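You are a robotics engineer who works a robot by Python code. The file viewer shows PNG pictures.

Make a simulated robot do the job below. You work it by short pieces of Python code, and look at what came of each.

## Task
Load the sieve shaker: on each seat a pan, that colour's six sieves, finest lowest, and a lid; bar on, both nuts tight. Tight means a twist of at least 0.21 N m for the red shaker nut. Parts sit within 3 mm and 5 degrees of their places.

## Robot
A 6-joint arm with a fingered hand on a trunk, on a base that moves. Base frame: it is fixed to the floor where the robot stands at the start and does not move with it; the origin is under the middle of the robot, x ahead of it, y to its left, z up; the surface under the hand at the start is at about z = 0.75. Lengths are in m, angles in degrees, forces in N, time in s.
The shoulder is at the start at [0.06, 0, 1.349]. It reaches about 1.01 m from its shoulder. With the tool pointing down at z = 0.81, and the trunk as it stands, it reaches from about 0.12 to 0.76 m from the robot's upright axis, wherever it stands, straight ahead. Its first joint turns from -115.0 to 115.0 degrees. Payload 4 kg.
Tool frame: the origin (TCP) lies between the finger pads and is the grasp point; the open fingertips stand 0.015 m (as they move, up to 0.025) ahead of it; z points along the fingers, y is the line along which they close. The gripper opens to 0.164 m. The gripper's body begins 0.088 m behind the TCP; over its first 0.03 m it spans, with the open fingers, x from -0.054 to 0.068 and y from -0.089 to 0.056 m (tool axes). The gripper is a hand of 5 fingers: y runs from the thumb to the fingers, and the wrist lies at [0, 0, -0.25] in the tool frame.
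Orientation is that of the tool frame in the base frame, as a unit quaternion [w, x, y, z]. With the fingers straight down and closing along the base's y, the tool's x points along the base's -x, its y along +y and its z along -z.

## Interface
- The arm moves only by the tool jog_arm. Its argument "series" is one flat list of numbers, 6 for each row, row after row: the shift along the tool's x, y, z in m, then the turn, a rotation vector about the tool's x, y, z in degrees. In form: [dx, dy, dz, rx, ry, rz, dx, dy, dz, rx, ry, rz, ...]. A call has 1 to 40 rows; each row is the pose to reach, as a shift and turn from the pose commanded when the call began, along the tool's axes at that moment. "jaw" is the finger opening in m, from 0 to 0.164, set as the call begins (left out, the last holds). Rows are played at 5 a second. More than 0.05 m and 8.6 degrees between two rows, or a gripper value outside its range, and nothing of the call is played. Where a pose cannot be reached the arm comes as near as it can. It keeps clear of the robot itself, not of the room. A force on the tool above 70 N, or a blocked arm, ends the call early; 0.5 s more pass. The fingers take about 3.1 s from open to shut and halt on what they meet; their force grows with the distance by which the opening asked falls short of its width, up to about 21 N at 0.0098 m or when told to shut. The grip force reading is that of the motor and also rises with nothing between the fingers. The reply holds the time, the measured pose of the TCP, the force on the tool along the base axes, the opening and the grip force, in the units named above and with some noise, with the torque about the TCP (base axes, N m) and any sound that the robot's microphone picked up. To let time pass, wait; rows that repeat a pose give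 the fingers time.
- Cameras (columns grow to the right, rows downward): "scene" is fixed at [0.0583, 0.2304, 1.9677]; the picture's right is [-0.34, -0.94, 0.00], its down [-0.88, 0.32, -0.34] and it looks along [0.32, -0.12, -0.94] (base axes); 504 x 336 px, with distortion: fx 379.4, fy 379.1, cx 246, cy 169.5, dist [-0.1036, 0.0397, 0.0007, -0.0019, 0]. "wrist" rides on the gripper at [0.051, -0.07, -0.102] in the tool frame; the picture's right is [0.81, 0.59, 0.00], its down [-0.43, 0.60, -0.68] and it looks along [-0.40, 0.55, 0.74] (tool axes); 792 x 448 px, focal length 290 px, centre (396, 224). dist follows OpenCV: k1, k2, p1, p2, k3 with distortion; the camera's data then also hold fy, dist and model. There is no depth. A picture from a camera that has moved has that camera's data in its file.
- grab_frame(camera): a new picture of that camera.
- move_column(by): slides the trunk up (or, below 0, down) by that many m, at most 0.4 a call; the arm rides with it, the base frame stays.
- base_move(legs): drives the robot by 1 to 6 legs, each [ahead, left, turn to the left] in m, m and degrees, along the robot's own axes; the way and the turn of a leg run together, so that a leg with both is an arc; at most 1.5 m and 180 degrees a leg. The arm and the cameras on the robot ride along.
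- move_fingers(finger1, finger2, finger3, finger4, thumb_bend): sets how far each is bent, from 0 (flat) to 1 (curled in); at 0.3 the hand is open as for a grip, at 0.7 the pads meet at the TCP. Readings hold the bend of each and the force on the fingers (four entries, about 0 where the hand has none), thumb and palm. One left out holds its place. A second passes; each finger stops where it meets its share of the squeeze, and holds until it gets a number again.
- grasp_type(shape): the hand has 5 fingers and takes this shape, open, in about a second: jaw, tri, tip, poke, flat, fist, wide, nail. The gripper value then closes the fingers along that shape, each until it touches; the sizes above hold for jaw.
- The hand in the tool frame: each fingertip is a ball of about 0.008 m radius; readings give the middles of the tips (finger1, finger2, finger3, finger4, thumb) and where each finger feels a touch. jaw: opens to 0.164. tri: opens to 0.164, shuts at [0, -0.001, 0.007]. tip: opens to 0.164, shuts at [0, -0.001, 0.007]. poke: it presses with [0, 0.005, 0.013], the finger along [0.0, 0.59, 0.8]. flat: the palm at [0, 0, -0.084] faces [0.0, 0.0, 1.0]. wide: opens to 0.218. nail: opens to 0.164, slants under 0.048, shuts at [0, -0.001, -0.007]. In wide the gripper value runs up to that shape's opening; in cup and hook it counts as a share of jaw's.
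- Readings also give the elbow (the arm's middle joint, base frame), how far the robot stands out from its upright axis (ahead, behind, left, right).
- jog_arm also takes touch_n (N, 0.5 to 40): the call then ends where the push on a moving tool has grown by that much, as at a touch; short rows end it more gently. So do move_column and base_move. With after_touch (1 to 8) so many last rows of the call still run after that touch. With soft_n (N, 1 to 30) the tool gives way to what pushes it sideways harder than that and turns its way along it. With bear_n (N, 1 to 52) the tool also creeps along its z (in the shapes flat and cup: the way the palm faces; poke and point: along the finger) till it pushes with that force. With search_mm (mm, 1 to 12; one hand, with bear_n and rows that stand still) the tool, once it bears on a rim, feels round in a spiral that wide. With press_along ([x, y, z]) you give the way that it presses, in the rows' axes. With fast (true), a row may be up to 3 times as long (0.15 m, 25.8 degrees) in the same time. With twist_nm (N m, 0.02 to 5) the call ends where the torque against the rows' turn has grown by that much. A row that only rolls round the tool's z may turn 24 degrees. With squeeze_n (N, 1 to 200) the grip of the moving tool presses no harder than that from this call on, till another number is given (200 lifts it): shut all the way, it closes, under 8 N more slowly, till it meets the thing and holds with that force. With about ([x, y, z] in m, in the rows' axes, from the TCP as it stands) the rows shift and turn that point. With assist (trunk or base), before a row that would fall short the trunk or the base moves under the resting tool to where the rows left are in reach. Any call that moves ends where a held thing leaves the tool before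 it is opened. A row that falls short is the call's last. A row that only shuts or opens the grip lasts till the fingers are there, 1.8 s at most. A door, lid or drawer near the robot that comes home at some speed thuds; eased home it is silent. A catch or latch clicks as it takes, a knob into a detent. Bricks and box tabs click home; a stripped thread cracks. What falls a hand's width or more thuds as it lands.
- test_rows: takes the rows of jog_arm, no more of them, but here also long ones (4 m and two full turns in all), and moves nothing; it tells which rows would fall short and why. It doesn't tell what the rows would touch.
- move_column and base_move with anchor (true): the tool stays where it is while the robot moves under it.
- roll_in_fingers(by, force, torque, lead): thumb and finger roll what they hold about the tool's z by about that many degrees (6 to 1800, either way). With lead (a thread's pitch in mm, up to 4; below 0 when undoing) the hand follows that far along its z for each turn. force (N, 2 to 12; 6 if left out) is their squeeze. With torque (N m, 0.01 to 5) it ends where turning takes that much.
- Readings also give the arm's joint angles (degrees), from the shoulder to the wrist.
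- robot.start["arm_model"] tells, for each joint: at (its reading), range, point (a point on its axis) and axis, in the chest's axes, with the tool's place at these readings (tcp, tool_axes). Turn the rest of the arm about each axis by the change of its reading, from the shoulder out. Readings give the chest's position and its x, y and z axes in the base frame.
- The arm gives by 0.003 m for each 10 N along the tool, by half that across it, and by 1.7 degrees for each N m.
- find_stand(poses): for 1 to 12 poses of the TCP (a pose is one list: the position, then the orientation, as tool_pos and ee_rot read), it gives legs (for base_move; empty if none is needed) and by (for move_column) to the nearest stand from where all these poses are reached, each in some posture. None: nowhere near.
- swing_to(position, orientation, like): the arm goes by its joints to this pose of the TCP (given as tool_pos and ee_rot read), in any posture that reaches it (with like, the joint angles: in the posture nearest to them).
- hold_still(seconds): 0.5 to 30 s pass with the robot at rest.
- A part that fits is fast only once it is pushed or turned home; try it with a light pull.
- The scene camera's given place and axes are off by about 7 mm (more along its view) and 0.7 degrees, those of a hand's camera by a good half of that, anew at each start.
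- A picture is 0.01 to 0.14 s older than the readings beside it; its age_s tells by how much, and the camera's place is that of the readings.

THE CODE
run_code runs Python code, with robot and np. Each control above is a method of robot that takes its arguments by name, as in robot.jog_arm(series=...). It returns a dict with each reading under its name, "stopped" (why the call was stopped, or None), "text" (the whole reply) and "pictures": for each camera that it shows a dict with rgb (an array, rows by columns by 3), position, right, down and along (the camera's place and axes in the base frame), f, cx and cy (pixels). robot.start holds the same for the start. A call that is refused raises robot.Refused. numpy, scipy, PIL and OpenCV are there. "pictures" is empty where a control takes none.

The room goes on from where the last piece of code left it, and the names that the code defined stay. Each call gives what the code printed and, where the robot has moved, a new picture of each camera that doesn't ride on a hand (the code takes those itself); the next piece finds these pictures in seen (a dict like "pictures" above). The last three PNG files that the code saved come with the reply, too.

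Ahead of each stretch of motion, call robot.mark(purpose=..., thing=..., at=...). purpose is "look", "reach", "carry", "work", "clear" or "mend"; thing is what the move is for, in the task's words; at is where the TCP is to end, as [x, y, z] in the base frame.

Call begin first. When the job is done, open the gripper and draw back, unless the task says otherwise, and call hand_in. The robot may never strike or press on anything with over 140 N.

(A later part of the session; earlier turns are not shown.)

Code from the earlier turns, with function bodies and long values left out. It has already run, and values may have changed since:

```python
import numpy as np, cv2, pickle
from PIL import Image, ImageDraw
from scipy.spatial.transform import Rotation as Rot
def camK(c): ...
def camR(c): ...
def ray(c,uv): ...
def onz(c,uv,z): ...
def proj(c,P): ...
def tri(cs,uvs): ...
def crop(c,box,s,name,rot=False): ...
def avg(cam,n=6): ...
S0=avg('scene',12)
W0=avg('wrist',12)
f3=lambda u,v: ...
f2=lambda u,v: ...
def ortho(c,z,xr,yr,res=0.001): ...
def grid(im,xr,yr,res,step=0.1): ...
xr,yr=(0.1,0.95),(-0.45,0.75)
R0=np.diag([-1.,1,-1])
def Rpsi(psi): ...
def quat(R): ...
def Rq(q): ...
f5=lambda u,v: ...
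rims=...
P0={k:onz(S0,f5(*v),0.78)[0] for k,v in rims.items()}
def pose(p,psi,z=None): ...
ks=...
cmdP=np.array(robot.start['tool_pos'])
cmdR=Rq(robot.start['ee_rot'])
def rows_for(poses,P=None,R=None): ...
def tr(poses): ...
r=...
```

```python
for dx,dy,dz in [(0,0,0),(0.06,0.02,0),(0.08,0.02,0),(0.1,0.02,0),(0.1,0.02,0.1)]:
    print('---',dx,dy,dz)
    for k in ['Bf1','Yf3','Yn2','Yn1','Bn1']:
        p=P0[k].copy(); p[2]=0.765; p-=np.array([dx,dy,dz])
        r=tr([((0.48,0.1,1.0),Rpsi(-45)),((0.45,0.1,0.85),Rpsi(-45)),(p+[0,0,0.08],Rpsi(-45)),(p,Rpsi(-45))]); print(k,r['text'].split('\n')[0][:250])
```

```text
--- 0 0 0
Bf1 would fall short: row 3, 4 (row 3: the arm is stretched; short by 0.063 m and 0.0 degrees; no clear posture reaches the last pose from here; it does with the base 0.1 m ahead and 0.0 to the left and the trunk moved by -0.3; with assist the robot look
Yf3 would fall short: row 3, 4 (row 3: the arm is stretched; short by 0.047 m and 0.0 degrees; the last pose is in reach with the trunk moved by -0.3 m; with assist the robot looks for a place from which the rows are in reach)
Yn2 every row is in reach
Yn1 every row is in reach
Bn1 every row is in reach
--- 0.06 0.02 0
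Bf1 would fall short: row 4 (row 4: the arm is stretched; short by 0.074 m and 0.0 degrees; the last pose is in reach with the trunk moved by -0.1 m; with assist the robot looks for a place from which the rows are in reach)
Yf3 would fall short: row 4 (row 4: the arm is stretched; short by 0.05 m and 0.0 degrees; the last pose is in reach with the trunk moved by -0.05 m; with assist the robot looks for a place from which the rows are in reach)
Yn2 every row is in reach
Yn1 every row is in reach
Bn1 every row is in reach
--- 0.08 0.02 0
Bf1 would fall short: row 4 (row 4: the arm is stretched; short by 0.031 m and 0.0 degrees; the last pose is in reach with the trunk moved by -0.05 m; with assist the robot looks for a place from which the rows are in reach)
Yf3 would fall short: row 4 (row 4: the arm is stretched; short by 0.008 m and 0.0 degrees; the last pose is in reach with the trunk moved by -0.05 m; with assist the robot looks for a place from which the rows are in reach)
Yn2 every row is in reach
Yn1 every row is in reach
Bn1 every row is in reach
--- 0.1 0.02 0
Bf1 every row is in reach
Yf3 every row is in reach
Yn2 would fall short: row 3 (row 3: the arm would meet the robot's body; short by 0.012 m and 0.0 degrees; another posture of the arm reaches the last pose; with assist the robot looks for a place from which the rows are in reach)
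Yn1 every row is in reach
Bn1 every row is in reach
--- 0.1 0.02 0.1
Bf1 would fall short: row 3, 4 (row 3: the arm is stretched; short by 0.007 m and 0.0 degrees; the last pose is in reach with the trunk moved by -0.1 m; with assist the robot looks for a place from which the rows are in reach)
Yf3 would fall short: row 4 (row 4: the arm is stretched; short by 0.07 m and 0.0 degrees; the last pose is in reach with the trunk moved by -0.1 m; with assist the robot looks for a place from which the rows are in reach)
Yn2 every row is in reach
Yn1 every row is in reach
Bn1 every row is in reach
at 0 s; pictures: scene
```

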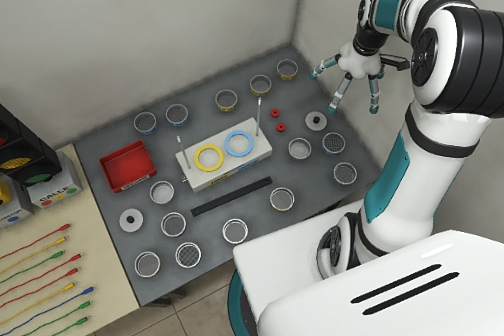

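```python
PP={'Bf1':(0.756,0.348),'Yf3':(0.796,-0.22),'Yn2':(0.277,0.172),'Yn1':(0.325,-0.006)}
for dx,dy,dz in [(0.06,0.0,-0.12),(0.06,0.02,-0.12),(0.07,0.0,-0.08),(0.07,0.0,-0.1),(0.08,0.0,-0.06),(0.08,0.0,-0.1),(0.09,0,-0.05),(0.08,-0.02,-0.1)]:
    print('---',dx,dy,dz)
    for k in PP:
        p=np.r_[PP[k],0.76]-np.array([dx,dy,dz])
        r=tr([((0.48,0.1,1.0),Rpsi(-45)),((0.45,0.1,0.9),Rpsi(-45)),(p+[0.0,0,0.06],Rpsi(-45)),(p,Rpsi(-45))]); print(k,r['text'].split('\n')[0][:130])
```

```text
--- 0.06 0.0 -0.12
Bf1 every row is in reach
Yf3 every row is in reach
Yn2 would fall short: row 3 (row 3: joint 3 at its end (1 is at the shoulder); short by 0.026 m and 0.0 degrees; another posture of th
Yn1 would fall short: row 3, 4 (row 3: joint 3 at its end (1 is at the shoulder); short by 0.045 m and 0.0 degrees; another posture of
--- 0.06 0.02 -0.12
Bf1 every row is in reach
Yf3 every row is in reach
Yn2 would fall short: row 3, 4 (row 3: joint 3 at its end (1 is at the shoulder); short by 0.043 m and 0.0 degrees; another posture of
Yn1 would fall short: row 3, 4 (row 3: joint 3 at its end (1 is at the shoulder); short by 0.047 m and 0.0 degrees; another posture of
--- 0.07 0.0 -0.08
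Bf1 every row is in reach
Yf3 every row is in reach
Yn2 every row is in reach
Yn1 would fall short: row 3 (row 3: joint 3 at its end (1 is at the shoulder); short by 0.028 m and 0.0 degrees; another posture of th
--- 0.07 0.0 -0.1
Bf1 every row is in reach
Yf3 every row is in reach
Yn2 would fall short: row 3 (row 3: joint 3 at its end (1 is at the shoulder); short by 0.018 m and 0.0 degrees; another posture of th
Yn1 would fall short: row 3, 4 (row 3: joint 3 at its end (1 is at the shoulder); short by 0.043 m and 0.0 degrees; another posture of
--- 0.08 0.0 -0.06
Bf1 every row is in reach
Yf3 every row is in reach
Yn2 would fall short: row 3, 4 (row 3: the arm would meet the robot's body; short by 0.008 m and 0.0 degrees; another posture of the a
Yn1 would fall short: row 3 (row 3: joint 3 at its end (1 is at the shoulder); short by 0.018 m and 0.0 degrees; another posture of th
--- 0.08 0.0 -0.1
Bf1 every row is in reach
Yf3 every row is in reach
Yn2 would fall short: row 3, 4 (row 3: joint 3 at its end (1 is at the shoulder); short by 0.03 m and 0.0 degrees; the last pose is in
Yn1 would fall short: row 3, 4 (row 3: joint 3 at its end (1 is at the shoulder); short by 0.052 m and 0.0 degrees; another posture of
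--- 0.09 0 -0.05
Bf1 every row is in reach
Yf3 every row is in reach
Yn2 would fall short: row 3, 4 (row 3: the arm would meet the robot's body; short by 0.016 m and 0.0 degrees; another posture of the a
Yn1 would fall short: row 3 (row 3: joint 3 at its end (1 is at the shoulder); short by 0.017 m and 0.0 degrees; another posture of th
--- 0.08 -0.02 -0.1
Bf1 every row is in reach
Yf3 every row is in reach
Yn2 would fall short: row 3, 4 (row 3: the arm would meet the robot's body; short by 0.014 m and 0.0 degrees; the last pose is in reac
Yn1 would fall short: row 3, 4 (row 3: joint 3 at its end (1 is at the shoulder); short by 0.048 m and 0.0 degrees; another posture of
at 0 s; pictures: scene
```

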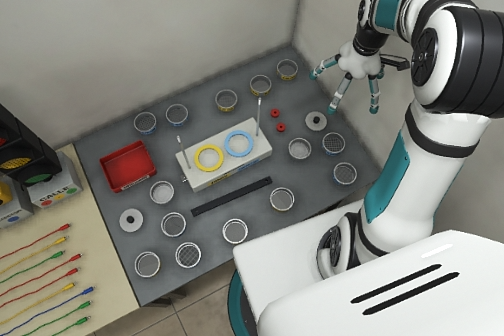

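```python
from scipy.interpolate import CubicSpline, PchipInterpolator
cmdP=np.array(robot.start['tool_pos']); cmdPsi=0.0; cmdR=Rpsi(0.0)
LOG=[]; VIEWS={}
last=robot.start
def psi_of(R):
    M=R@R0; return np.degrees(np.arctan2(M[1,0],M[0,0]))
def tilt_of(R): return np.degrees(R[:2,2])
def show(r,full=False):
    R=Rq(r['ee_rot'])
    print('t=%.1f'%r['clock'],'stop',r['stopped'],'pos',np.array(r['tool_pos']),'err mm',np.round((np.array(r['tool_pos'])-cmdP)*1e3,1),'psi %.2f'%psi_of(R),'tilt',np.round(tilt_of(R),2),'F',r['contact_force'],'M',r['moment'],'w',r['width'],'ff',r['finger_force'],r['finger forces'])
    if full: print(r['text'])
def plan(wps,vmax=0.22,wmax=40.,acc=0.45,blend=0.04,vend=None):
    """wps: list of (x,y,z,psi); polyline with rounded corners, eased in and out. Returns list of (p,psi)."""
    W=[np.r_[cmdP,cmdPsi]]+[np.array(w[:4],float) for w in wps]
    bl=[None]+[w[4] if len(w)>4 else blend for w in wps]
    k=vmax/wmax
    pts=[W[0]]
    for i in range(1,len(W)-1):
        a,b,c=W[i-1],W[i],W[i+1]
        la=max(np.linalg.norm((a-b)[:3]),1e-6); lc=max(np.linalg.norm((c-b)[:3]),1e-6)
        fa=min(bl[i]/la,0.5 if i>1 else 0.8); fc=min(bl[i]/lc,0.5 if i<len(W)-2 else 0.8)
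        p0=b+(a-b)*fa; p2=b+(c-b)*fc
        for t in np.linspace(0,1,30): pts.append((1-t)**2*p0+2*t*(1-t)*b+t*t*p2)
    pts.append(W[-1]); pts=np.array(pts)
    d=np.diff(pts,axis=0); ds=np.maximum(np.linalg.norm(d[:,:3],axis=1),np.abs(d[:,3])*k)
    keep=np.r_[True,ds>1e-9]; pts=pts[keep]; s=np.r_[0,np.cumsum(ds[ds>1e-9])]
    L=s[-1]
    ss=np.linspace(0,L,2001); mid=(ss[1:]+ss[:-1])/2
    v=np.minimum(vmax,np.minimum(np.sqrt(2*acc*mid),np.sqrt(2*acc*0.6*(L-mid))))
    t=np.r_[0,np.cumsum(np.diff(ss)/v)]
    n=max(1,int(np.ceil(t[-1]/0.2)))
    sq=np.interp(np.linspace(0,t[-1],n+1)[1:],t,ss)
    Q=np.array([np.interp(sq,s,pts[:,j]) for j in range(4)]).T
    return [(q[:3],q[3]) for q in Q]
def play(path,test=True,**kw):
    global cmdP,cmdPsi,cmdR,last
    ser=rows_for([(p,Rpsi(a)) for p,a in path],cmdP,cmdR)
    if test:
        t=robot.test_rows(series=ser)['text']
        if not t.startswith('every row'): raise RuntimeError(t)
    r=robot.jog_arm(series=ser,**kw)
    cmdP=np.array(path[-1][0]); cmdPsi=float(path[-1][1]); cmdR=Rpsi(cmdPsi)
    last=r; LOG.append({k:v for k,v in r.items() if k!='pictures'})
    show(r)
    if r['stopped']: print('STOPPED',r['text'])
    return r
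def go(wps,vmax=0.22,wmax=40.,blend=0.04,acc=0.45,**kw):
    path=plan(wps,vmax=vmax,wmax=wmax,blend=blend,acc=acc)
    return play(path,**kw)
def snap(name,n=6):
    ps=[robot.grab_frame(camera='wrist')['pictures']['wrist'] for i in range(n)]
    c=dict(ps[-1]); c['rgb']=np.clip(np.mean([p['rgb'].astype(float) for p in ps],0)+.5,0,255).astype(np.uint8)
    for k in ('position','right','down','along'): c[k]=np.mean([p[k] for p in ps],0)
    c['spread']=np.std([p['position'] for p in ps],0)
    c['tool_pos']=np.array(last['tool_pos']); c['R']=Rq(last['ee_rot']); c['tips']=np.array(last['fingertips'])
    VIEWS[name]=c; return c
def view(c,name,s=2):
    Image.fromarray(c['rgb']).resize((792*s,448*s),Image.BICUBIC).save(name)
VIEWS['W0']=W0
robot.mark(purpose='look',thing='sieve labels, on the way to the right pan',at=[0.43,-0.13,0.88])
r=go([(0.43,-0.13,0.88,45)])
print(r['text']); print(r['pictures'].keys())
c=snap('W1'); print(c['spread']); view(c,'w.png')
```

```text
t=3.1 stop None pos [ 0.4288 -0.1293  0.881 ] err mm [-1.2  0.7  1. ] psi 44.67 tilt [-0.32 -0.13] F [0.4, 0.7, 0.2] M [0.01, -0.01, -0.01] w 0.1639 ff 0.1 [0.1, 0.0, 0.0, 0.1, 0.0, 0.1]
clock: 3.1
tool_pos: [0.4288, -0.1293, 0.881]
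ee_rot: [-0.003, -0.38, 0.925, 0.0]
contact_force: [0.4, 0.7, 0.2]
moment: [0.01, -0.01, -0.01]
width: 0.1639
finger_force: 0.1
shape: jaw
bend: [0.3, 0.3, 0.3, 0.3, 0.3]
finger forces: [0.1, 0.0, 0.0, 0.1, 0.0, 0.1]
fingertips: [[0.0855, -0.0276, 0.007], [0.0527, 0.0729, 0.0064], [-0.0526, 0.0728, 0.0071], [-0.0841, -0.0277, 0.0068], [0.0002, -0.0901, 0.0073]]
joint angles: [19.5, 53.4, 0.0, 120.1, -1.4, 6.6, -152.8]
elbow: [0.3475, -0.1024, 1.5282]
joints allow a turn about the tool's z of: [330.0, -20.0]
trunk travel left (down, up): [-0.877, 0.113]
robot x, y, heading: [-0.0033, 0.0024, 0.1]
stands out: [0.521, 0.308, 0.308, 0.308]
chest position: [0.0025, 0.0011, 1.3487]
chest axes: [[1.0, 0.0, -0.0014], [0.0, 1.0, -0.0002], [0.0014, 0.0002, 1.0]]
dict_keys([])
[0. 0. 0.]
at 3 s; pictures: scene, w.png
```

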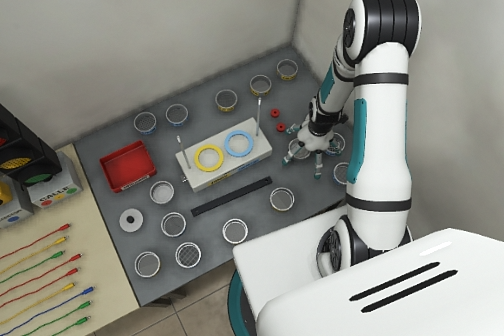

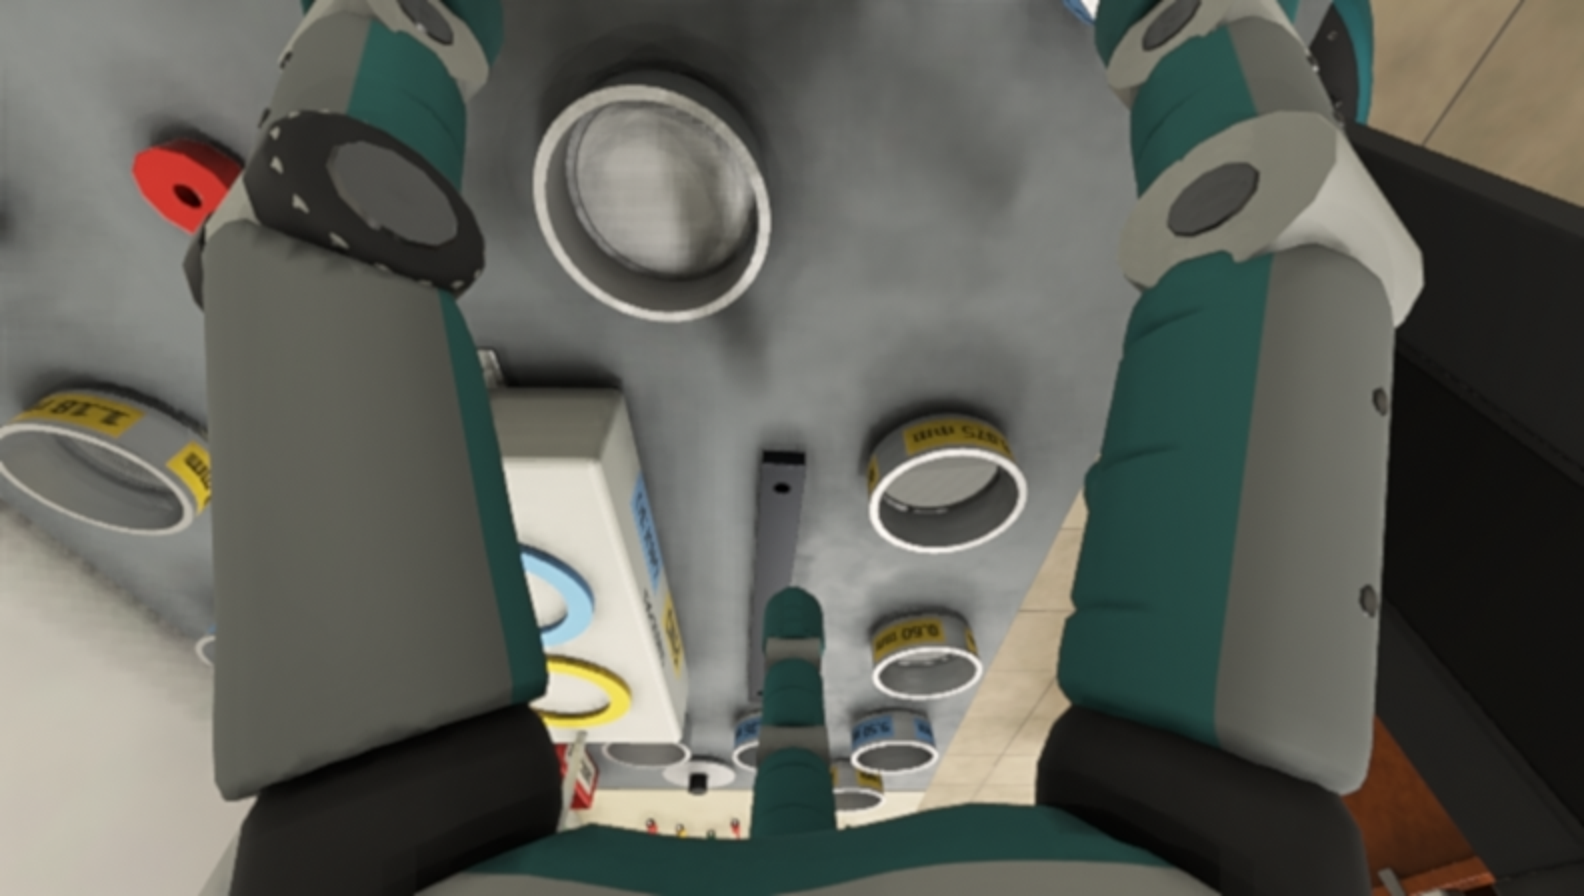

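```python
def cr(c,box,s,rot=True):
    im=Image.fromarray(c['rgb']).crop(box); im=im.resize((int(im.width*s),int(im.height*s)),Image.LANCZOS)
    return im.rotate(180) if rot else im
def montage(ims,name,W=1500):
    x=y=0;h=0;pos=[]
    for im in ims:
        if x+im.width>W: x=0;y+=h+4;h=0
        pos.append((x,y)); x+=im.width+4; h=max(h,im.height)
    M=Image.new('RGB',(W,y+h))
    for im,p in zip(ims,pos): M.paste(im,p)
    M.save(name)
c=VIEWS['W1']
montage([cr(c,(425,195,525,285),7),cr(c,(355,295,500,410),5),cr(c,(0,185,115,275),6),cr(c,(270,225,355,410),4)],'m.png')
```

```text
at 3 s; pictures: m.png
```

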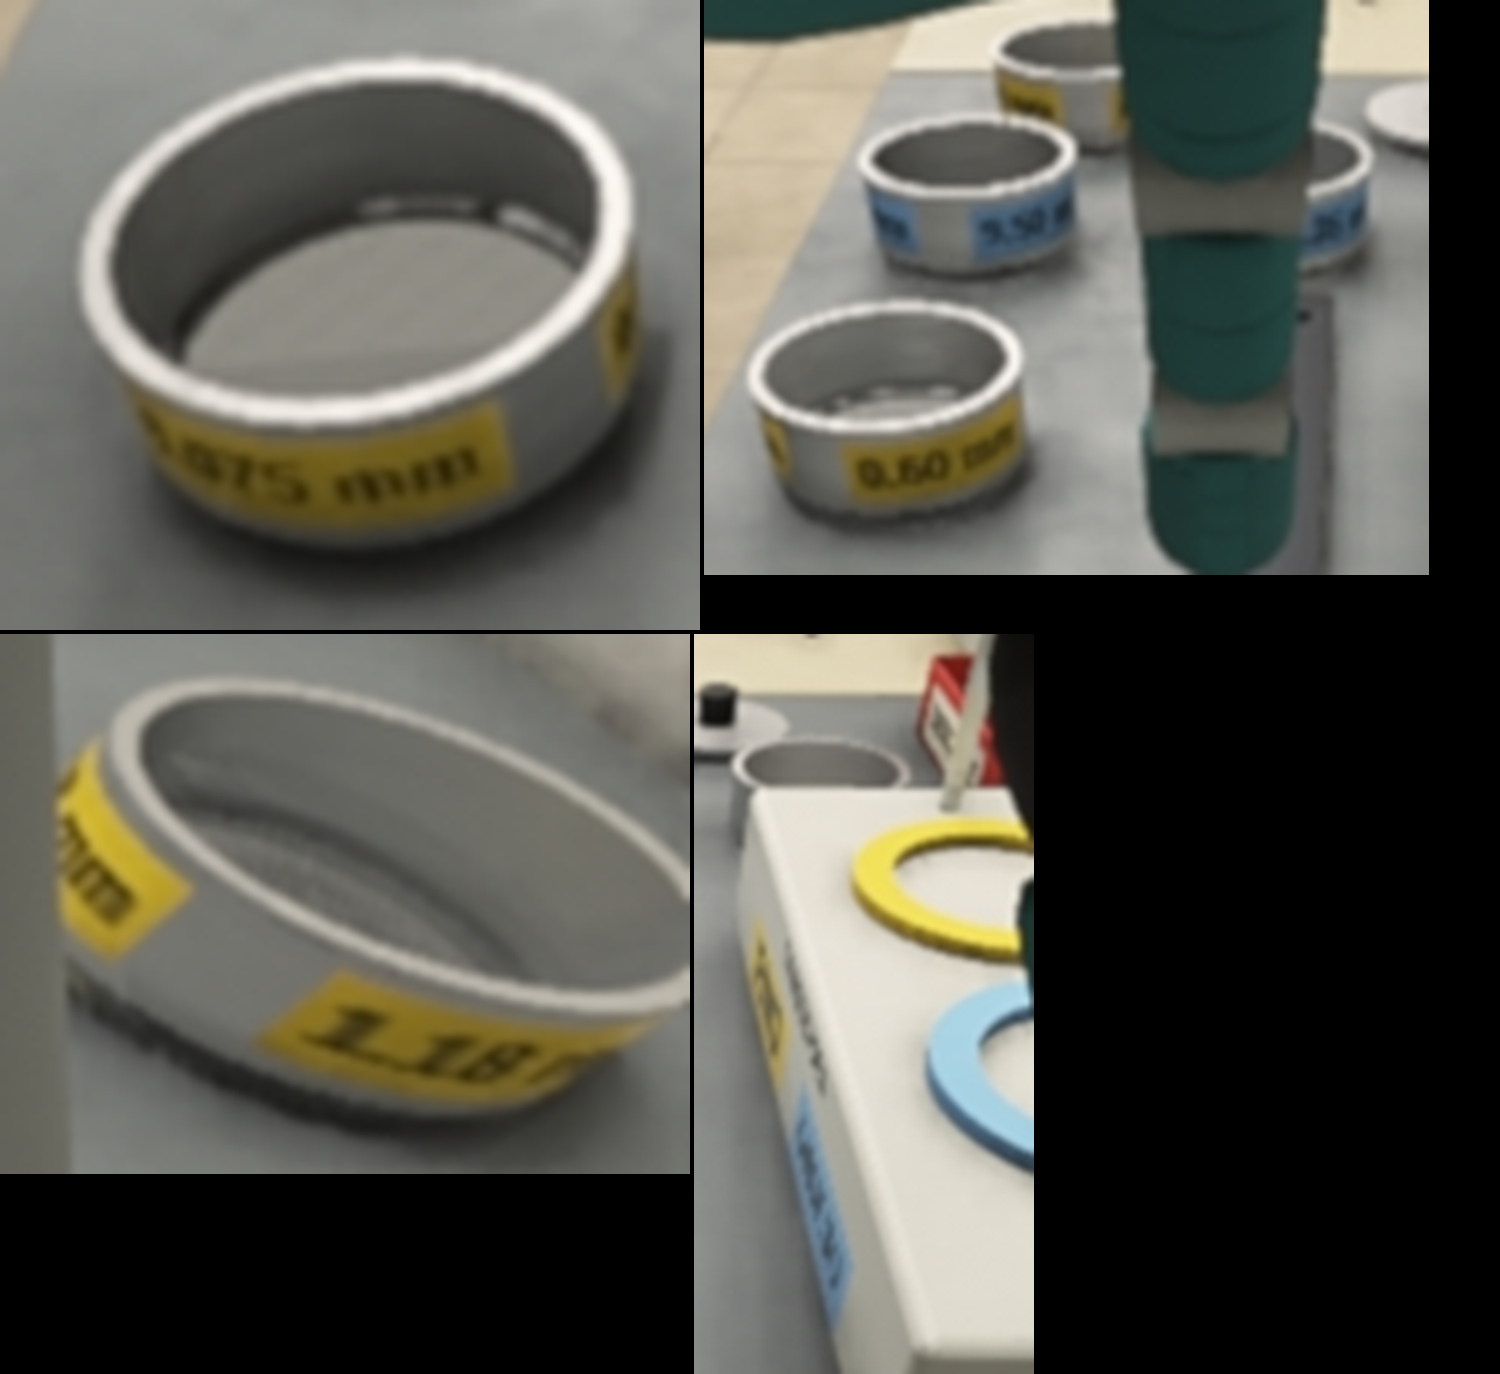

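```python
W1=VIEWS['W1']
for k,a,b in [('barhole',(980,257),(782,488)),('nut2',(749,259),(188,195)),('panR',(831,166),(652,203)),('Yn1',(1068,185),(948,499)),('corner',(875,288),(601,459))]:
    print(k,*tri([W0,W1],[f2(*a),f2(*b)]))
# mount of wrist camera in tool frame
for c,r in ((W0,robot.start),(W1,last)):
    R=Rq(r['ee_rot']); print(R.T@(c['position']-np.array(r['tool_pos'])), (camR(c)@R).ravel())
r=robot.grab_frame(camera='wrist'); print(r['text'], r['taken'])
```

```text
barhole [0.4094 0.0161 0.7579] [array([-0.6,  0.6]), array([ 1.3, -0.2])]
nut2 [ 0.5453 -0.153   0.8712] [array([-4.8, -4.2]), array([14.2, 24.2])]
panR [ 0.4749 -0.1379  0.7812] [array([-1.5,  0.3]), array([3.2, 1.9])]
Yn1 [ 0.3263 -0.01    0.7782] [array([-0.4,  0.9]), array([ 1.2, -0.7])]
corner [ 0.4943 -0.0381  0.8047] [array([-0.4,  0.2]), array([0.8, 0.2])]
[ 0.0503 -0.0709 -0.1017] [ 0.8094  0.5874  0.0026 -0.4307  0.5965 -0.6774 -0.3994  0.5471  0.7357]
[ 0.0523 -0.0713 -0.1012] [ 0.8105  0.5857 -0.0002 -0.4316  0.597  -0.6762 -0.396   0.5482  0.7367]
taken
at 3 s; pictures: none, as the robot has not moved
```

```python
robot.mark(purpose='reach',thing='pan (right)',at=[0.475,-0.138,0.845])
r=go([(0.475,-0.138,0.845,-56)],jaw=0.115)
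print(r['fingertips'],r['bend'])
c=snap('W2'); view(c,'w.png')
```

```text
t=6.7 stop None pos [ 0.4743 -0.1392  0.8462] err mm [-0.7 -1.2  1.2] psi -56.05 tilt [-0.05 -0.1 ] F [0.4, -0.7, -0.7] M [0.02, -0.01, -0.01] w 0.1151 ff 0.0 [0.0, 0.0, 0.0, 0.0, 0.0, 0.0]
[[0.0624, -0.0201, 0.0081], [0.0379, 0.0524, 0.0066], [-0.0384, 0.0518, 0.0063], [-0.0616, -0.0199, 0.008], [0.0, -0.0656, 0.0068]] [0.42, 0.42, 0.42, 0.42, 0.42]
at 7 s; pictures: scene, w.png
```

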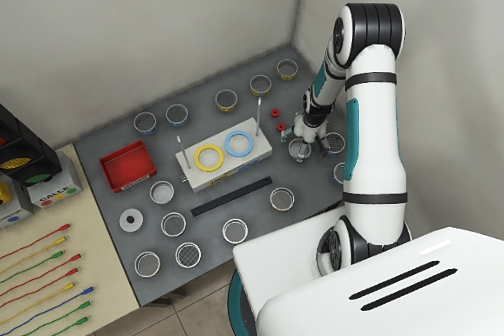

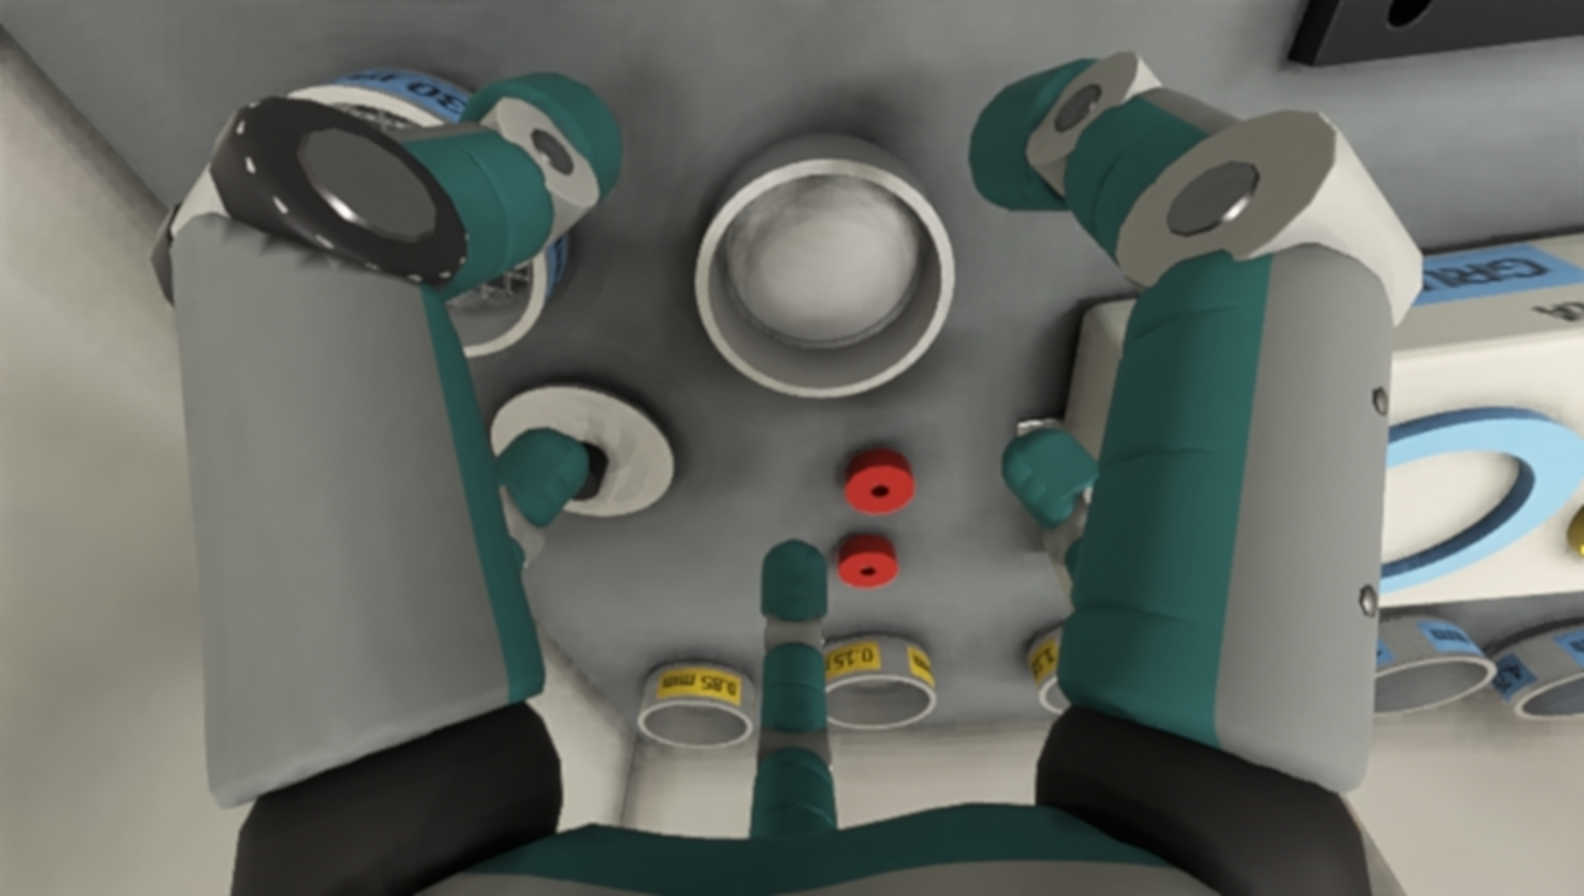

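```python
c=VIEWS['W2']
montage([cr(c,(310,305,480,385),6),cr(c,(680,295,792,370),6),cr(c,(130,20,250,80),5),cr(c,(335,55,490,210),5,False)],'m.png')
```

```text
at 7 s; pictures: m.png
```

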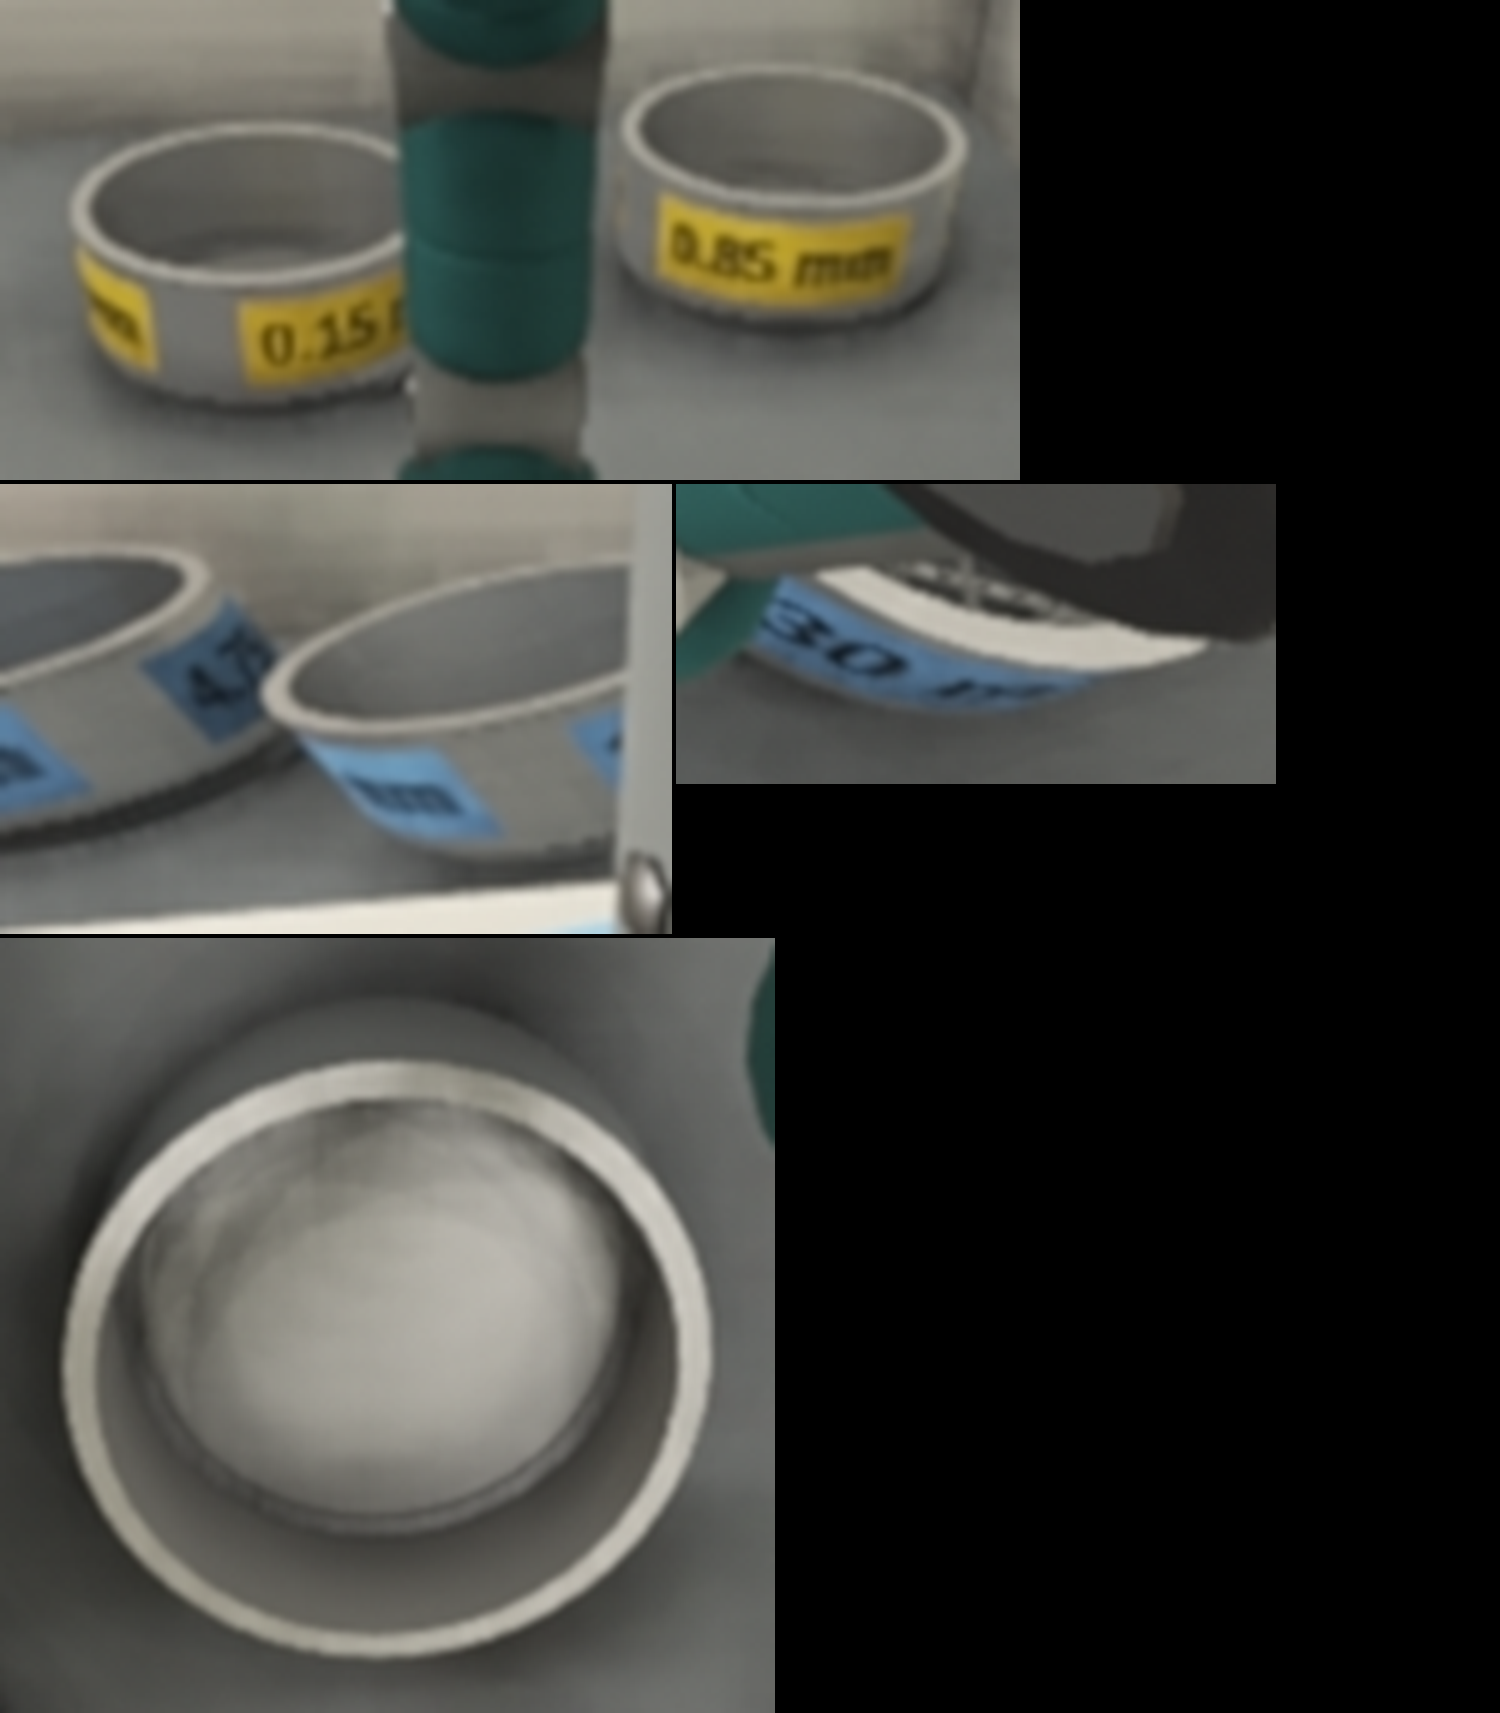

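```python
from scipy.optimize import least_squares
from scipy.ndimage import map_coordinates, gaussian_filter1d, gaussian_filter
def projf(c,P):
    q=(np.asarray(P,float)-np.array(c['position']))@camR(c).T
    x=q[...,0]/q[...,2]; y=q[...,1]/q[...,2]
    d=c.get('dist',None)
    if d is not None:
        k1,k2,p1,p2,k3=d; r2=x*x+y*y; g=1+k1*r2+k2*r2*r2+k3*r2**3
        x,y=x*g+2*p1*x*y+p2*(r2+2*x*x), y*g+p1*(r2+2*y*y)+2*p2*x*y
    return np.stack([c['f']*x+c['cx'],c.get('fy',c['f'])*y+c['cy']],-1)
def gray(c):
    if 'g' not in c: c['g']=c['rgb'].astype(float).min(2)
    return c['g']
def samp(g,uv,order=1): return map_coordinates(g,[uv[...,1],uv[...,0]],order=order,mode='constant',cval=np.nan)
def circ(p,r,th): return np.stack([p[0]+r*np.cos(th),p[1]+r*np.sin(th),p[2]+0*th*r],-1)
def coarse(c,p,r=0.038,rng=0.02,st=0.001,d=0.005):
    g=gray(c); th=np.linspace(0,2*np.pi,48,endpoint=False)
    o=np.arange(-rng,rng+1e-9,st); DX,DY=np.meshgrid(o,o); D=np.stack([DX,DY,0*DX],-1)[:,:,None,:]
    a,b,e=[samp(g,projf(c,circ(p,rr,th)+D)) for rr in (r,r-d,r+d)]
    s=np.nan_to_num(np.clip(a-np.maximum(b,e),-10,25)).mean(-1)
    i=np.unravel_index(s.argmax(),s.shape)
    return np.array([p[0]+DX[i],p[1]+DY[i],p[2]]),s.max()
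def ridge(c,p,r=0.038,n=90,w=0.002,mincon=12,tol=0.002):
    """mid points of the bright rim band"""
    g=gray(c); th=np.linspace(0,2*np.pi,n,endpoint=False); out=[]
    for t in th:
        u=projf(c,circ(p,r,np.array([t-0.01,t,t+0.01]))); T=u[2]-u[0]; T/=np.linalg.norm(T); N=np.array([T[1],-T[0]])
        sc=abs((projf(c,circ(p,r+0.001,np.array([t])))[0]-u[1])@N)/0.001
        hw=w*sc; L=hw+tol*sc+2.5
        s=np.arange(-L,L,0.1)
        pr=np.mean([samp(g,u[1]+s[:,None]*N+k*T) for k in (-1,0,1)],0)
        if np.isnan(pr).any(): continue
        dp=gaussian_filter1d(pr,5,order=1)*10
        m=max(tol*sc,1.2); h=max(hw,0.9)
        A=np.where(abs(s+h)<m)[0]; B=np.where(abs(s-h)<m)[0]
        ia=A[dp[A].argmax()]; ib=B[dp[B].argmin()]
        if ia in (A[0],A[-1]) or ib in (B[0],B[-1]) or ib<=ia: continue
        if min(dp[ia],-dp[ib])<mincon*0.5: continue
        if abs((s[ib]-s[ia])/2-h)>max(0.35*h,0.6): continue
        out.append(np.r_[u[1]+N*(s[ia]+s[ib])/2,(s[ib]-s[ia])/sc])
    return np.array(out).reshape(-1,3)
def cres(c,uv,p,r):
    Q=onz(c,uv,p[2]); d=Q[:,:2]-p[:2]; th=np.arctan2(d[:,1],d[:,0])
    a=projf(c,circ(p,r,th)); T=projf(c,circ(p,r,th+0.01))-projf(c,circ(p,r,th-0.01)); T/=np.linalg.norm(T,axis=1,keepdims=True)
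    return ((uv-a)*np.c_[T[:,1],-T[:,0]]).sum(1)
def fitrim(c,p,r=0.038,freez=False,freer=False,rng=0.02,**kw):
    p=np.array(p,float); sc=0
    if rng: p,sc=coarse(c,p,r,rng)
    for it in range(3):
        E=ridge(c,p,r,**kw)
        if len(E)<12: return None
        f=lambda x: cres(c,E[:,:2],np.array([x[0],x[1],x[2] if freez else p[2]]),x[3] if freer else r)
        s=least_squares(f,np.r_[p,r],loss='soft_l1',f_scale=0.3,x_scale=0.001)
        p=np.array([s.x[0],s.x[1],s.x[2] if freez else p[2]]); r=s.x[3] if freer else r
    ok=abs(s.fun)<1.0
    return dict(p=p,r=r,E=E[ok,:2],w=np.median(E[:,2]),n=ok.sum(),rms=np.sqrt(np.mean(s.fun[ok]**2)),sc=sc)
VIEWS['S0']=S0
FITS={}
for v in ['S0','W0','W1','W2']:
    c=VIEWS[v]
    for k,p in P0.items():
        p=p+(0 if v=='S0' else np.array([-0.002,-0.018,0]))
        q=camR(c)@(p-c['position'])
        if q[2]<0.05: continue
        u=projf(c,p)
        if not(0<u[0]<c['rgb'].shape[1] and 0<u[1]<c['rgb'].shape[0]): continue
        f=fitrim(c,p,freer=True,rng=0.014)
        if f and f['n']>25: FITS[v,k]=f; print(v,k,f['p'],'r %.4f w %.4f n %d rms %.2f sc %.1f'%(f['r'],f['w'],f['n'],f['rms'],f['sc']))
```

```text
S0 Bf1 [0.7575 0.3585 0.78  ] r 0.0371 w 0.0063 n 90 rms 0.08 sc 22.9
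S0 Bf2 [0.7499 0.2435 0.78  ] r 0.0368 w 0.0063 n 90 rms 0.08 sc 21.6
S0 Yf1 [0.7474 0.0592 0.78  ] r 0.0368 w 0.0066 n 90 rms 0.07 sc 19.2
S0 Yf2 [ 0.765  -0.0796  0.78  ] r 0.0366 w 0.0065 n 90 rms 0.08 sc 14.3
S0 Yf3 [ 0.7969 -0.1986  0.78  ] r 0.0367 w 0.0069 n 84 rms 0.12 sc 12.4
S0 Br1 [ 0.4585 -0.2342  0.78  ] r 0.0368 w 0.0060 n 90 rms 0.05 sc 23.9
S0 Br2 [ 0.3433 -0.2239  0.78  ] r 0.0367 w 0.0060 n 90 rms 0.08 sc 24.2
S0 Yn1 [0.3332 0.0079 0.78  ] r 0.0369 w 0.0056 n 89 rms 0.12 sc 23.2
S0 Yn2 [0.2859 0.1863 0.78  ] r 0.0370 w 0.0053 n 86 rms 0.15 sc 22.6
S0 Bn1 [0.2641 0.3487 0.78  ] r 0.0371 w 0.0053 n 85 rms 0.12 sc 24.9
S0 Yn3 [0.2783 0.4769 0.78  ] r 0.0371 w 0.0053 n 88 rms 0.12 sc 24.6
S0 Bn2 [0.3719 0.3646 0.78  ] r 0.0369 w 0.0055 n 90 rms 0.09 sc 24.9
S0 panL [0.4878 0.3706 0.78  ] r 0.0368 w 0.0055 n 79 rms 0.10 sc 15.4
S0 panR [ 0.4789 -0.115   0.78  ] r 0.0366 w 0.0059 n 77 rms 0.10 sc 13.2
W0 Bf1 [0.7568 0.3402 0.78  ] r 0.0373 w 0.0094 n 81 rms 0.12 sc 15.6
W0 Bf2 [0.7496 0.2249 0.78  ] r 0.0373 w 0.0084 n 88 rms 0.11 sc 19.9
W0 Yf1 [0.7472 0.0393 0.78  ] r 0.0374 w 0.0067 n 87 rms 0.07 sc 22.5
W0 Yf2 [ 0.7651 -0.1019  0.78  ] r 0.0374 w 0.0057 n 90 rms 0.07 sc 25.0
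W0 Yf3 [ 0.7982 -0.2232  0.78  ] r 0.0373 w 0.0053 n 55 rms 0.11 sc 12.5
W0 Br1 [ 0.453  -0.2563  0.78  ] r 0.0378 w 0.0046 n 40 rms 0.05 sc 12.0
W0 Yn1 [ 0.3258 -0.0079  0.78  ] r 0.0377 w 0.0049 n 89 rms 0.08 sc 25.0
W0 panL [0.4841 0.3565 0.78  ] r 0.0372 w 0.0078 n 90 rms 0.07 sc 21.9
W0 panR [ 0.4738 -0.1346  0.78  ] r 0.0378 w 0.0047 n 85 rms 0.09 sc 21.0
W1 Yf1 [0.7506 0.0411 0.78  ] r 0.0372 w 0.0044 n 75 rms 0.12 sc 19.8
W1 Yn1 [ 0.3274 -0.0063  0.78  ] r 0.0378 w 0.0046 n 90 rms 0.12 sc 25.0
W1 Yn2 [0.2806 0.1742 0.78  ] r 0.0374 w 0.0066 n 90 rms 0.12 sc 25.0
W1 Bn1 [0.2605 0.3356 0.78  ] r 0.0371 w 0.0099 n 89 rms 0.14 sc 21.6
W1 Yn3 [0.2772 0.462  0.78  ] r 0.0380 w 0.0131 n 34 rms 0.09 sc 4.6
W1 Bn2 [0.3691 0.3487 0.78  ] r 0.0376 w 0.0073 n 29 rms 0.04 sc 5.9
W1 panL [0.4864 0.3533 0.78  ] r 0.0369 w 0.0058 n 34 rms 0.06 sc 9.7
W1 panR [ 0.4767 -0.1332  0.78  ] r 0.0381 w 0.0039 n 87 rms 0.10 sc 24.2
W2 Bf2 [0.7581 0.239  0.78  ] r 0.0383 w 0.0064 n 55 rms 0.12 sc 12.2
W2 Yf2 [ 0.7685 -0.0965  0.78  ] r 0.0375 w 0.0060 n 75 rms 0.11 sc 18.7
W2 Yf3 [ 0.7995 -0.219   0.78  ] r 0.0374 w 0.0060 n 86 rms 0.12 sc 21.3
W2 Br1 [ 0.454 -0.253  0.78 ] r 0.0381 w 0.0038 n 31 rms 0.17 sc 8.3
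W2 panR [ 0.4755 -0.1295  0.78  ] r 0.0383 w 0.0039 n 90 rms 0.10 sc 24.3
at 7 s; pictures: none, as the robot has not moved
```

```python
MT0=np.array([0.0512,-0.0706,-0.1016])
u_,s_,vt_=np.linalg.svd(np.array([[0.81,0.5866,0.0],[-0.431,0.5967,-0.6768],[-0.3977,0.5476,0.7362]])); MR0=u_@vt_
W0['tool_pos']=np.array(robot.start['tool_pos']); W0['R']=Rq(robot.start['ee_rot'])
W0['cmd']=(W0['tool_pos'],0.); VIEWS['W1']['cmd']=(np.array([0.43,-0.13,0.88]),45.); VIEWS['W2']['cmd']=(np.array([0.475,-0.138,0.845]),-56.)
_snap=snap
def snap(name,n=6):
    c=_snap(name,n); c['cmd']=(cmdP.copy(),cmdPsi); return c
def toolpose(c):
    Rc=camR(c).T@MR0; u,s,vt=np.linalg.svd(Rc); Rc=u@vt
    R=Rot.from_matrix([c['R'],Rc,Rpsi(c['cmd'][1])]).mean([1,1,0.5]).as_matrix()
    pc=np.array(c['position'])-R@MT0
    return (c['tool_pos']+pc+0.7*c['cmd'][0])/2.7,R
def rv(x): return Rot.from_rotvec(x).as_matrix()
def wcam(c,mount,dv=np.zeros(6),tp=None):
    if 'tp' not in c: c['tp']=toolpose(c)
    p,R=c['tp'] if tp is None else tp
    R=rv(dv[3:])@R; p=p+dv[:3]
    M=MR0@rv(mount[3:6]).T@R.T
    d=dict(rgb=c['rgb'],g=gray(c),f=c['f']*(1+(mount[6] if len(mount)>6 else 0)),cx=c['cx']+(mount[7] if len(mount)>7 else 0),cy=c['cy']+(mount[8] if len(mount)>8 else 0))
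    d.update(position=p+R@(MT0+mount[:3]),right=M[0],down=M[1],along=M[2],tp=(p,R)); return d
def scam(c,dv):
    M=camR(c); u,s,vt=np.linalg.svd(M); M=u@vt@rv(dv[3:]).T
    d=dict(c); d.update(position=np.array(c['position'])+dv[:3],right=M[0],down=M[1],along=M[2],cx=c['cx']-0.5,cy=c['cy']-0.5); return d
def bundle(FITS,Pinit,zgroup=lambda k:('pan' if k.startswith('pan') else 'sieve'),rgroup=lambda k:'rim',verbose=True):
    vs=sorted({v for v,k in FITS if v[0]=='W'}); ks=sorted({k for v,k in FITS})
    zg=sorted({zgroup(k) for k in ks}); rg=sorted({rgroup(k) for k in ks})
    x0=np.r_[np.zeros(9),np.zeros(6),np.zeros(6*len(vs)),np.concatenate([Pinit[k][:2] for k in ks]),[np.mean([Pinit[k][2] for k in ks if zgroup(k)==g]) for g in zg],[np.mean([f['r'] for (v,k),f in FITS.items() if rgroup(k)==g]) for g in rg],0]
    o1=15;o2=o1+6*len(vs);o3=o2+2*len(ks);o4=o3+len(zg)
    def unpack(x):
        cams={v:wcam(VIEWS[v],x[:9],x[o1+6*i:o1+6*i+6]) for i,v in enumerate(vs)}; cams['S0']=scam(S0,x[9:15])
        P={k:np.r_[x[o2+2*i:o2+2*i+2],x[o3+zg.index(zgroup(k))]] for i,k in enumerate(ks)}
        return cams,P,{g:x[o4+i] for i,g in enumerate(rg)}
    def f(x):
        cams,P,rr=unpack(x); res=[]
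        for (v,k),ft in FITS.items():
            E=ft['E'][::3]
            res.append(cres(cams[v],E,P[k],rr[rgroup(k)]+(x[-1] if v=='S0' else 0))/0.35)
        pri=[x[:3]/0.003,x[3:6]/np.radians(0.35),[x[6]/0.001,(x[7]+0.5)/0.4,(x[8]+0.5)/0.4],x[9:12]/0.007,x[12:15]/np.radians(0.7),[x[-1]/0.001]]
        for i in range(len(vs)): pri+=[x[o1+6*i:o1+6*i+3]/0.0005,x[o1+6*i+3:o1+6*i+6]/np.radians(0.1)]
        return np.concatenate(res+pri)
    s=least_squares(f,x0,x_scale='jac',loss='soft_l1',f_scale=2.)
    x=s.x; cams,P,rr=unpack(x); sd=np.sqrt(np.diag(np.linalg.inv(s.jac.T@s.jac)))
    if verbose:
        print('rms',np.sqrt(np.mean(s.fun**2))*0.35,'mount mm',x[:3]*1e3,'+-',sd[:3]*1e3,'deg',np.degrees(x[3:6]),x[6:9])
        print('scene',x[9:12]*1e3,np.degrees(x[12:15]),'r',rr,x[-1],'z sd',sd[o3:o4]*1e3)
        for i,v in enumerate(vs): print(v,np.round(x[o1+6*i:o1+6*i+3]*1e3,2),np.round(np.degrees(x[o1+6*i+3:o1+6*i+6]),2))
        for i,k in enumerate(ks): print(k,P[k],np.round(sd[o2+2*i:o2+2*i+2]*1e3,2))
    return x[:9],x[9:15],cams,P,rr
MOUNT,SDV,CAMS,POS,RR=bundle(FITS,P0)
```

```text
rms 0.11481729643067583 mount mm [-1.5334  1.7385  1.6596] +- [0.5565 0.5415 3.0338] deg [-0.1944 -0.4033  0.0707] [ 0.0001 -0.3855 -0.2477]
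scene [-11.8262   2.8613  10.8122] [-0.5079 -0.4613 -0.3599] r {'rim': np.float64(0.0373906666949124)} -0.00011184942738833602 z sd [3.1385 3.1347]
W0 [ 0.03  0.53 -0.1 ] [ 0.04 -0.    0.  ]
W1 [ 0.08 -0.27  0.04] [ 0.02  0.01 -0.04]
W2 [-0.06 -0.22  0.01] [-0.04  0.02  0.03]
Bf1 [0.7609 0.3463 0.7829] [2.52 2.03]
Bf2 [0.7532 0.2303 0.7829] [2.01 1.81]
Bn1 [0.262  0.3396 0.7829] [2.42 1.62]
Bn2 [0.3707 0.3547 0.7829] [2.45 1.46]
Br1 [ 0.4564 -0.2513  0.7829] [0.62 0.53]
Br2 [ 0.3394 -0.2399  0.7829] [0.75 0.83]
Yf1 [0.7503 0.0438 0.7829] [1.28 1.57]
Yf2 [ 0.7678 -0.0973  0.7829] [0.94 1.56]
Yf3 [ 0.8004 -0.2185  0.7829] [0.99 1.7 ]
Yn1 [ 0.3303 -0.0049  0.7829] [0.91 0.82]
Yn2 [0.2832 0.1758 0.7829] [1.69 1.24]
Yn3 [0.2771 0.4683 0.7829] [2.99 1.89]
panL [0.4877 0.3601 0.7832] [2.46 1.43]
panR [ 0.4771 -0.1305  0.7832] [0.49 0.49]
at 7 s; pictures: none, as the robot has not moved
```

```python
def tcam(c):
    return wcam(c,MOUNT,tp=(np.zeros(3),np.eye(3)))
tc=tcam(VIEWS['W2'])
for nm,uv in [('PIP',(367,185)),('DIP',(552,152)),('PIPout',(225,120)),('prox outer',(180,230)),('prox base outer',(215,800))]:
    v=ray(tc,f2(*uv))[0]; t=(0.008-tc['position'][0])/v[0]; print(nm,tc['position']+t*v)
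robot.mark(purpose='reach',thing='pan (right)',at=[0.4771,-0.1305,0.778])
r=go([(0.4771,-0.1305,0.80,-56,0.01),(0.4771,-0.1305,0.778,-56)],jaw=0.10,vmax=0.12)
c=snap('W3'); view(c,'w.png',1)
print(r['fingertips'])
```

```text
PIP [ 0.008  -0.0766 -0.046 ]
DIP [ 0.008  -0.0685 -0.0135]
PIPout [ 0.008  -0.0846 -0.0512]
prox outer [ 0.008  -0.08   -0.0625]
prox base outer [ 0.008  -0.0596 -0.091 ]
t=8.2 stop None pos [ 0.4762 -0.1306  0.7796] err mm [-0.9 -0.1  1.6] psi -55.85 tilt [-0.11 -0.2 ] F [-0.1, -0.5, 0.1] M [0.07, -0.02, 0.0] w 0.0998 ff 0.1 [0.0, 0.0, 0.1, 0.0, 0.0, 0.1]
[[0.0548, -0.0176, 0.0076], [0.0342, 0.0475, 0.0067], [-0.0339, 0.0471, 0.007], [-0.0554, -0.0184, 0.0071], [0.0, -0.0578, 0.0072]]
at 8 s; pictures: scene, w.png
```

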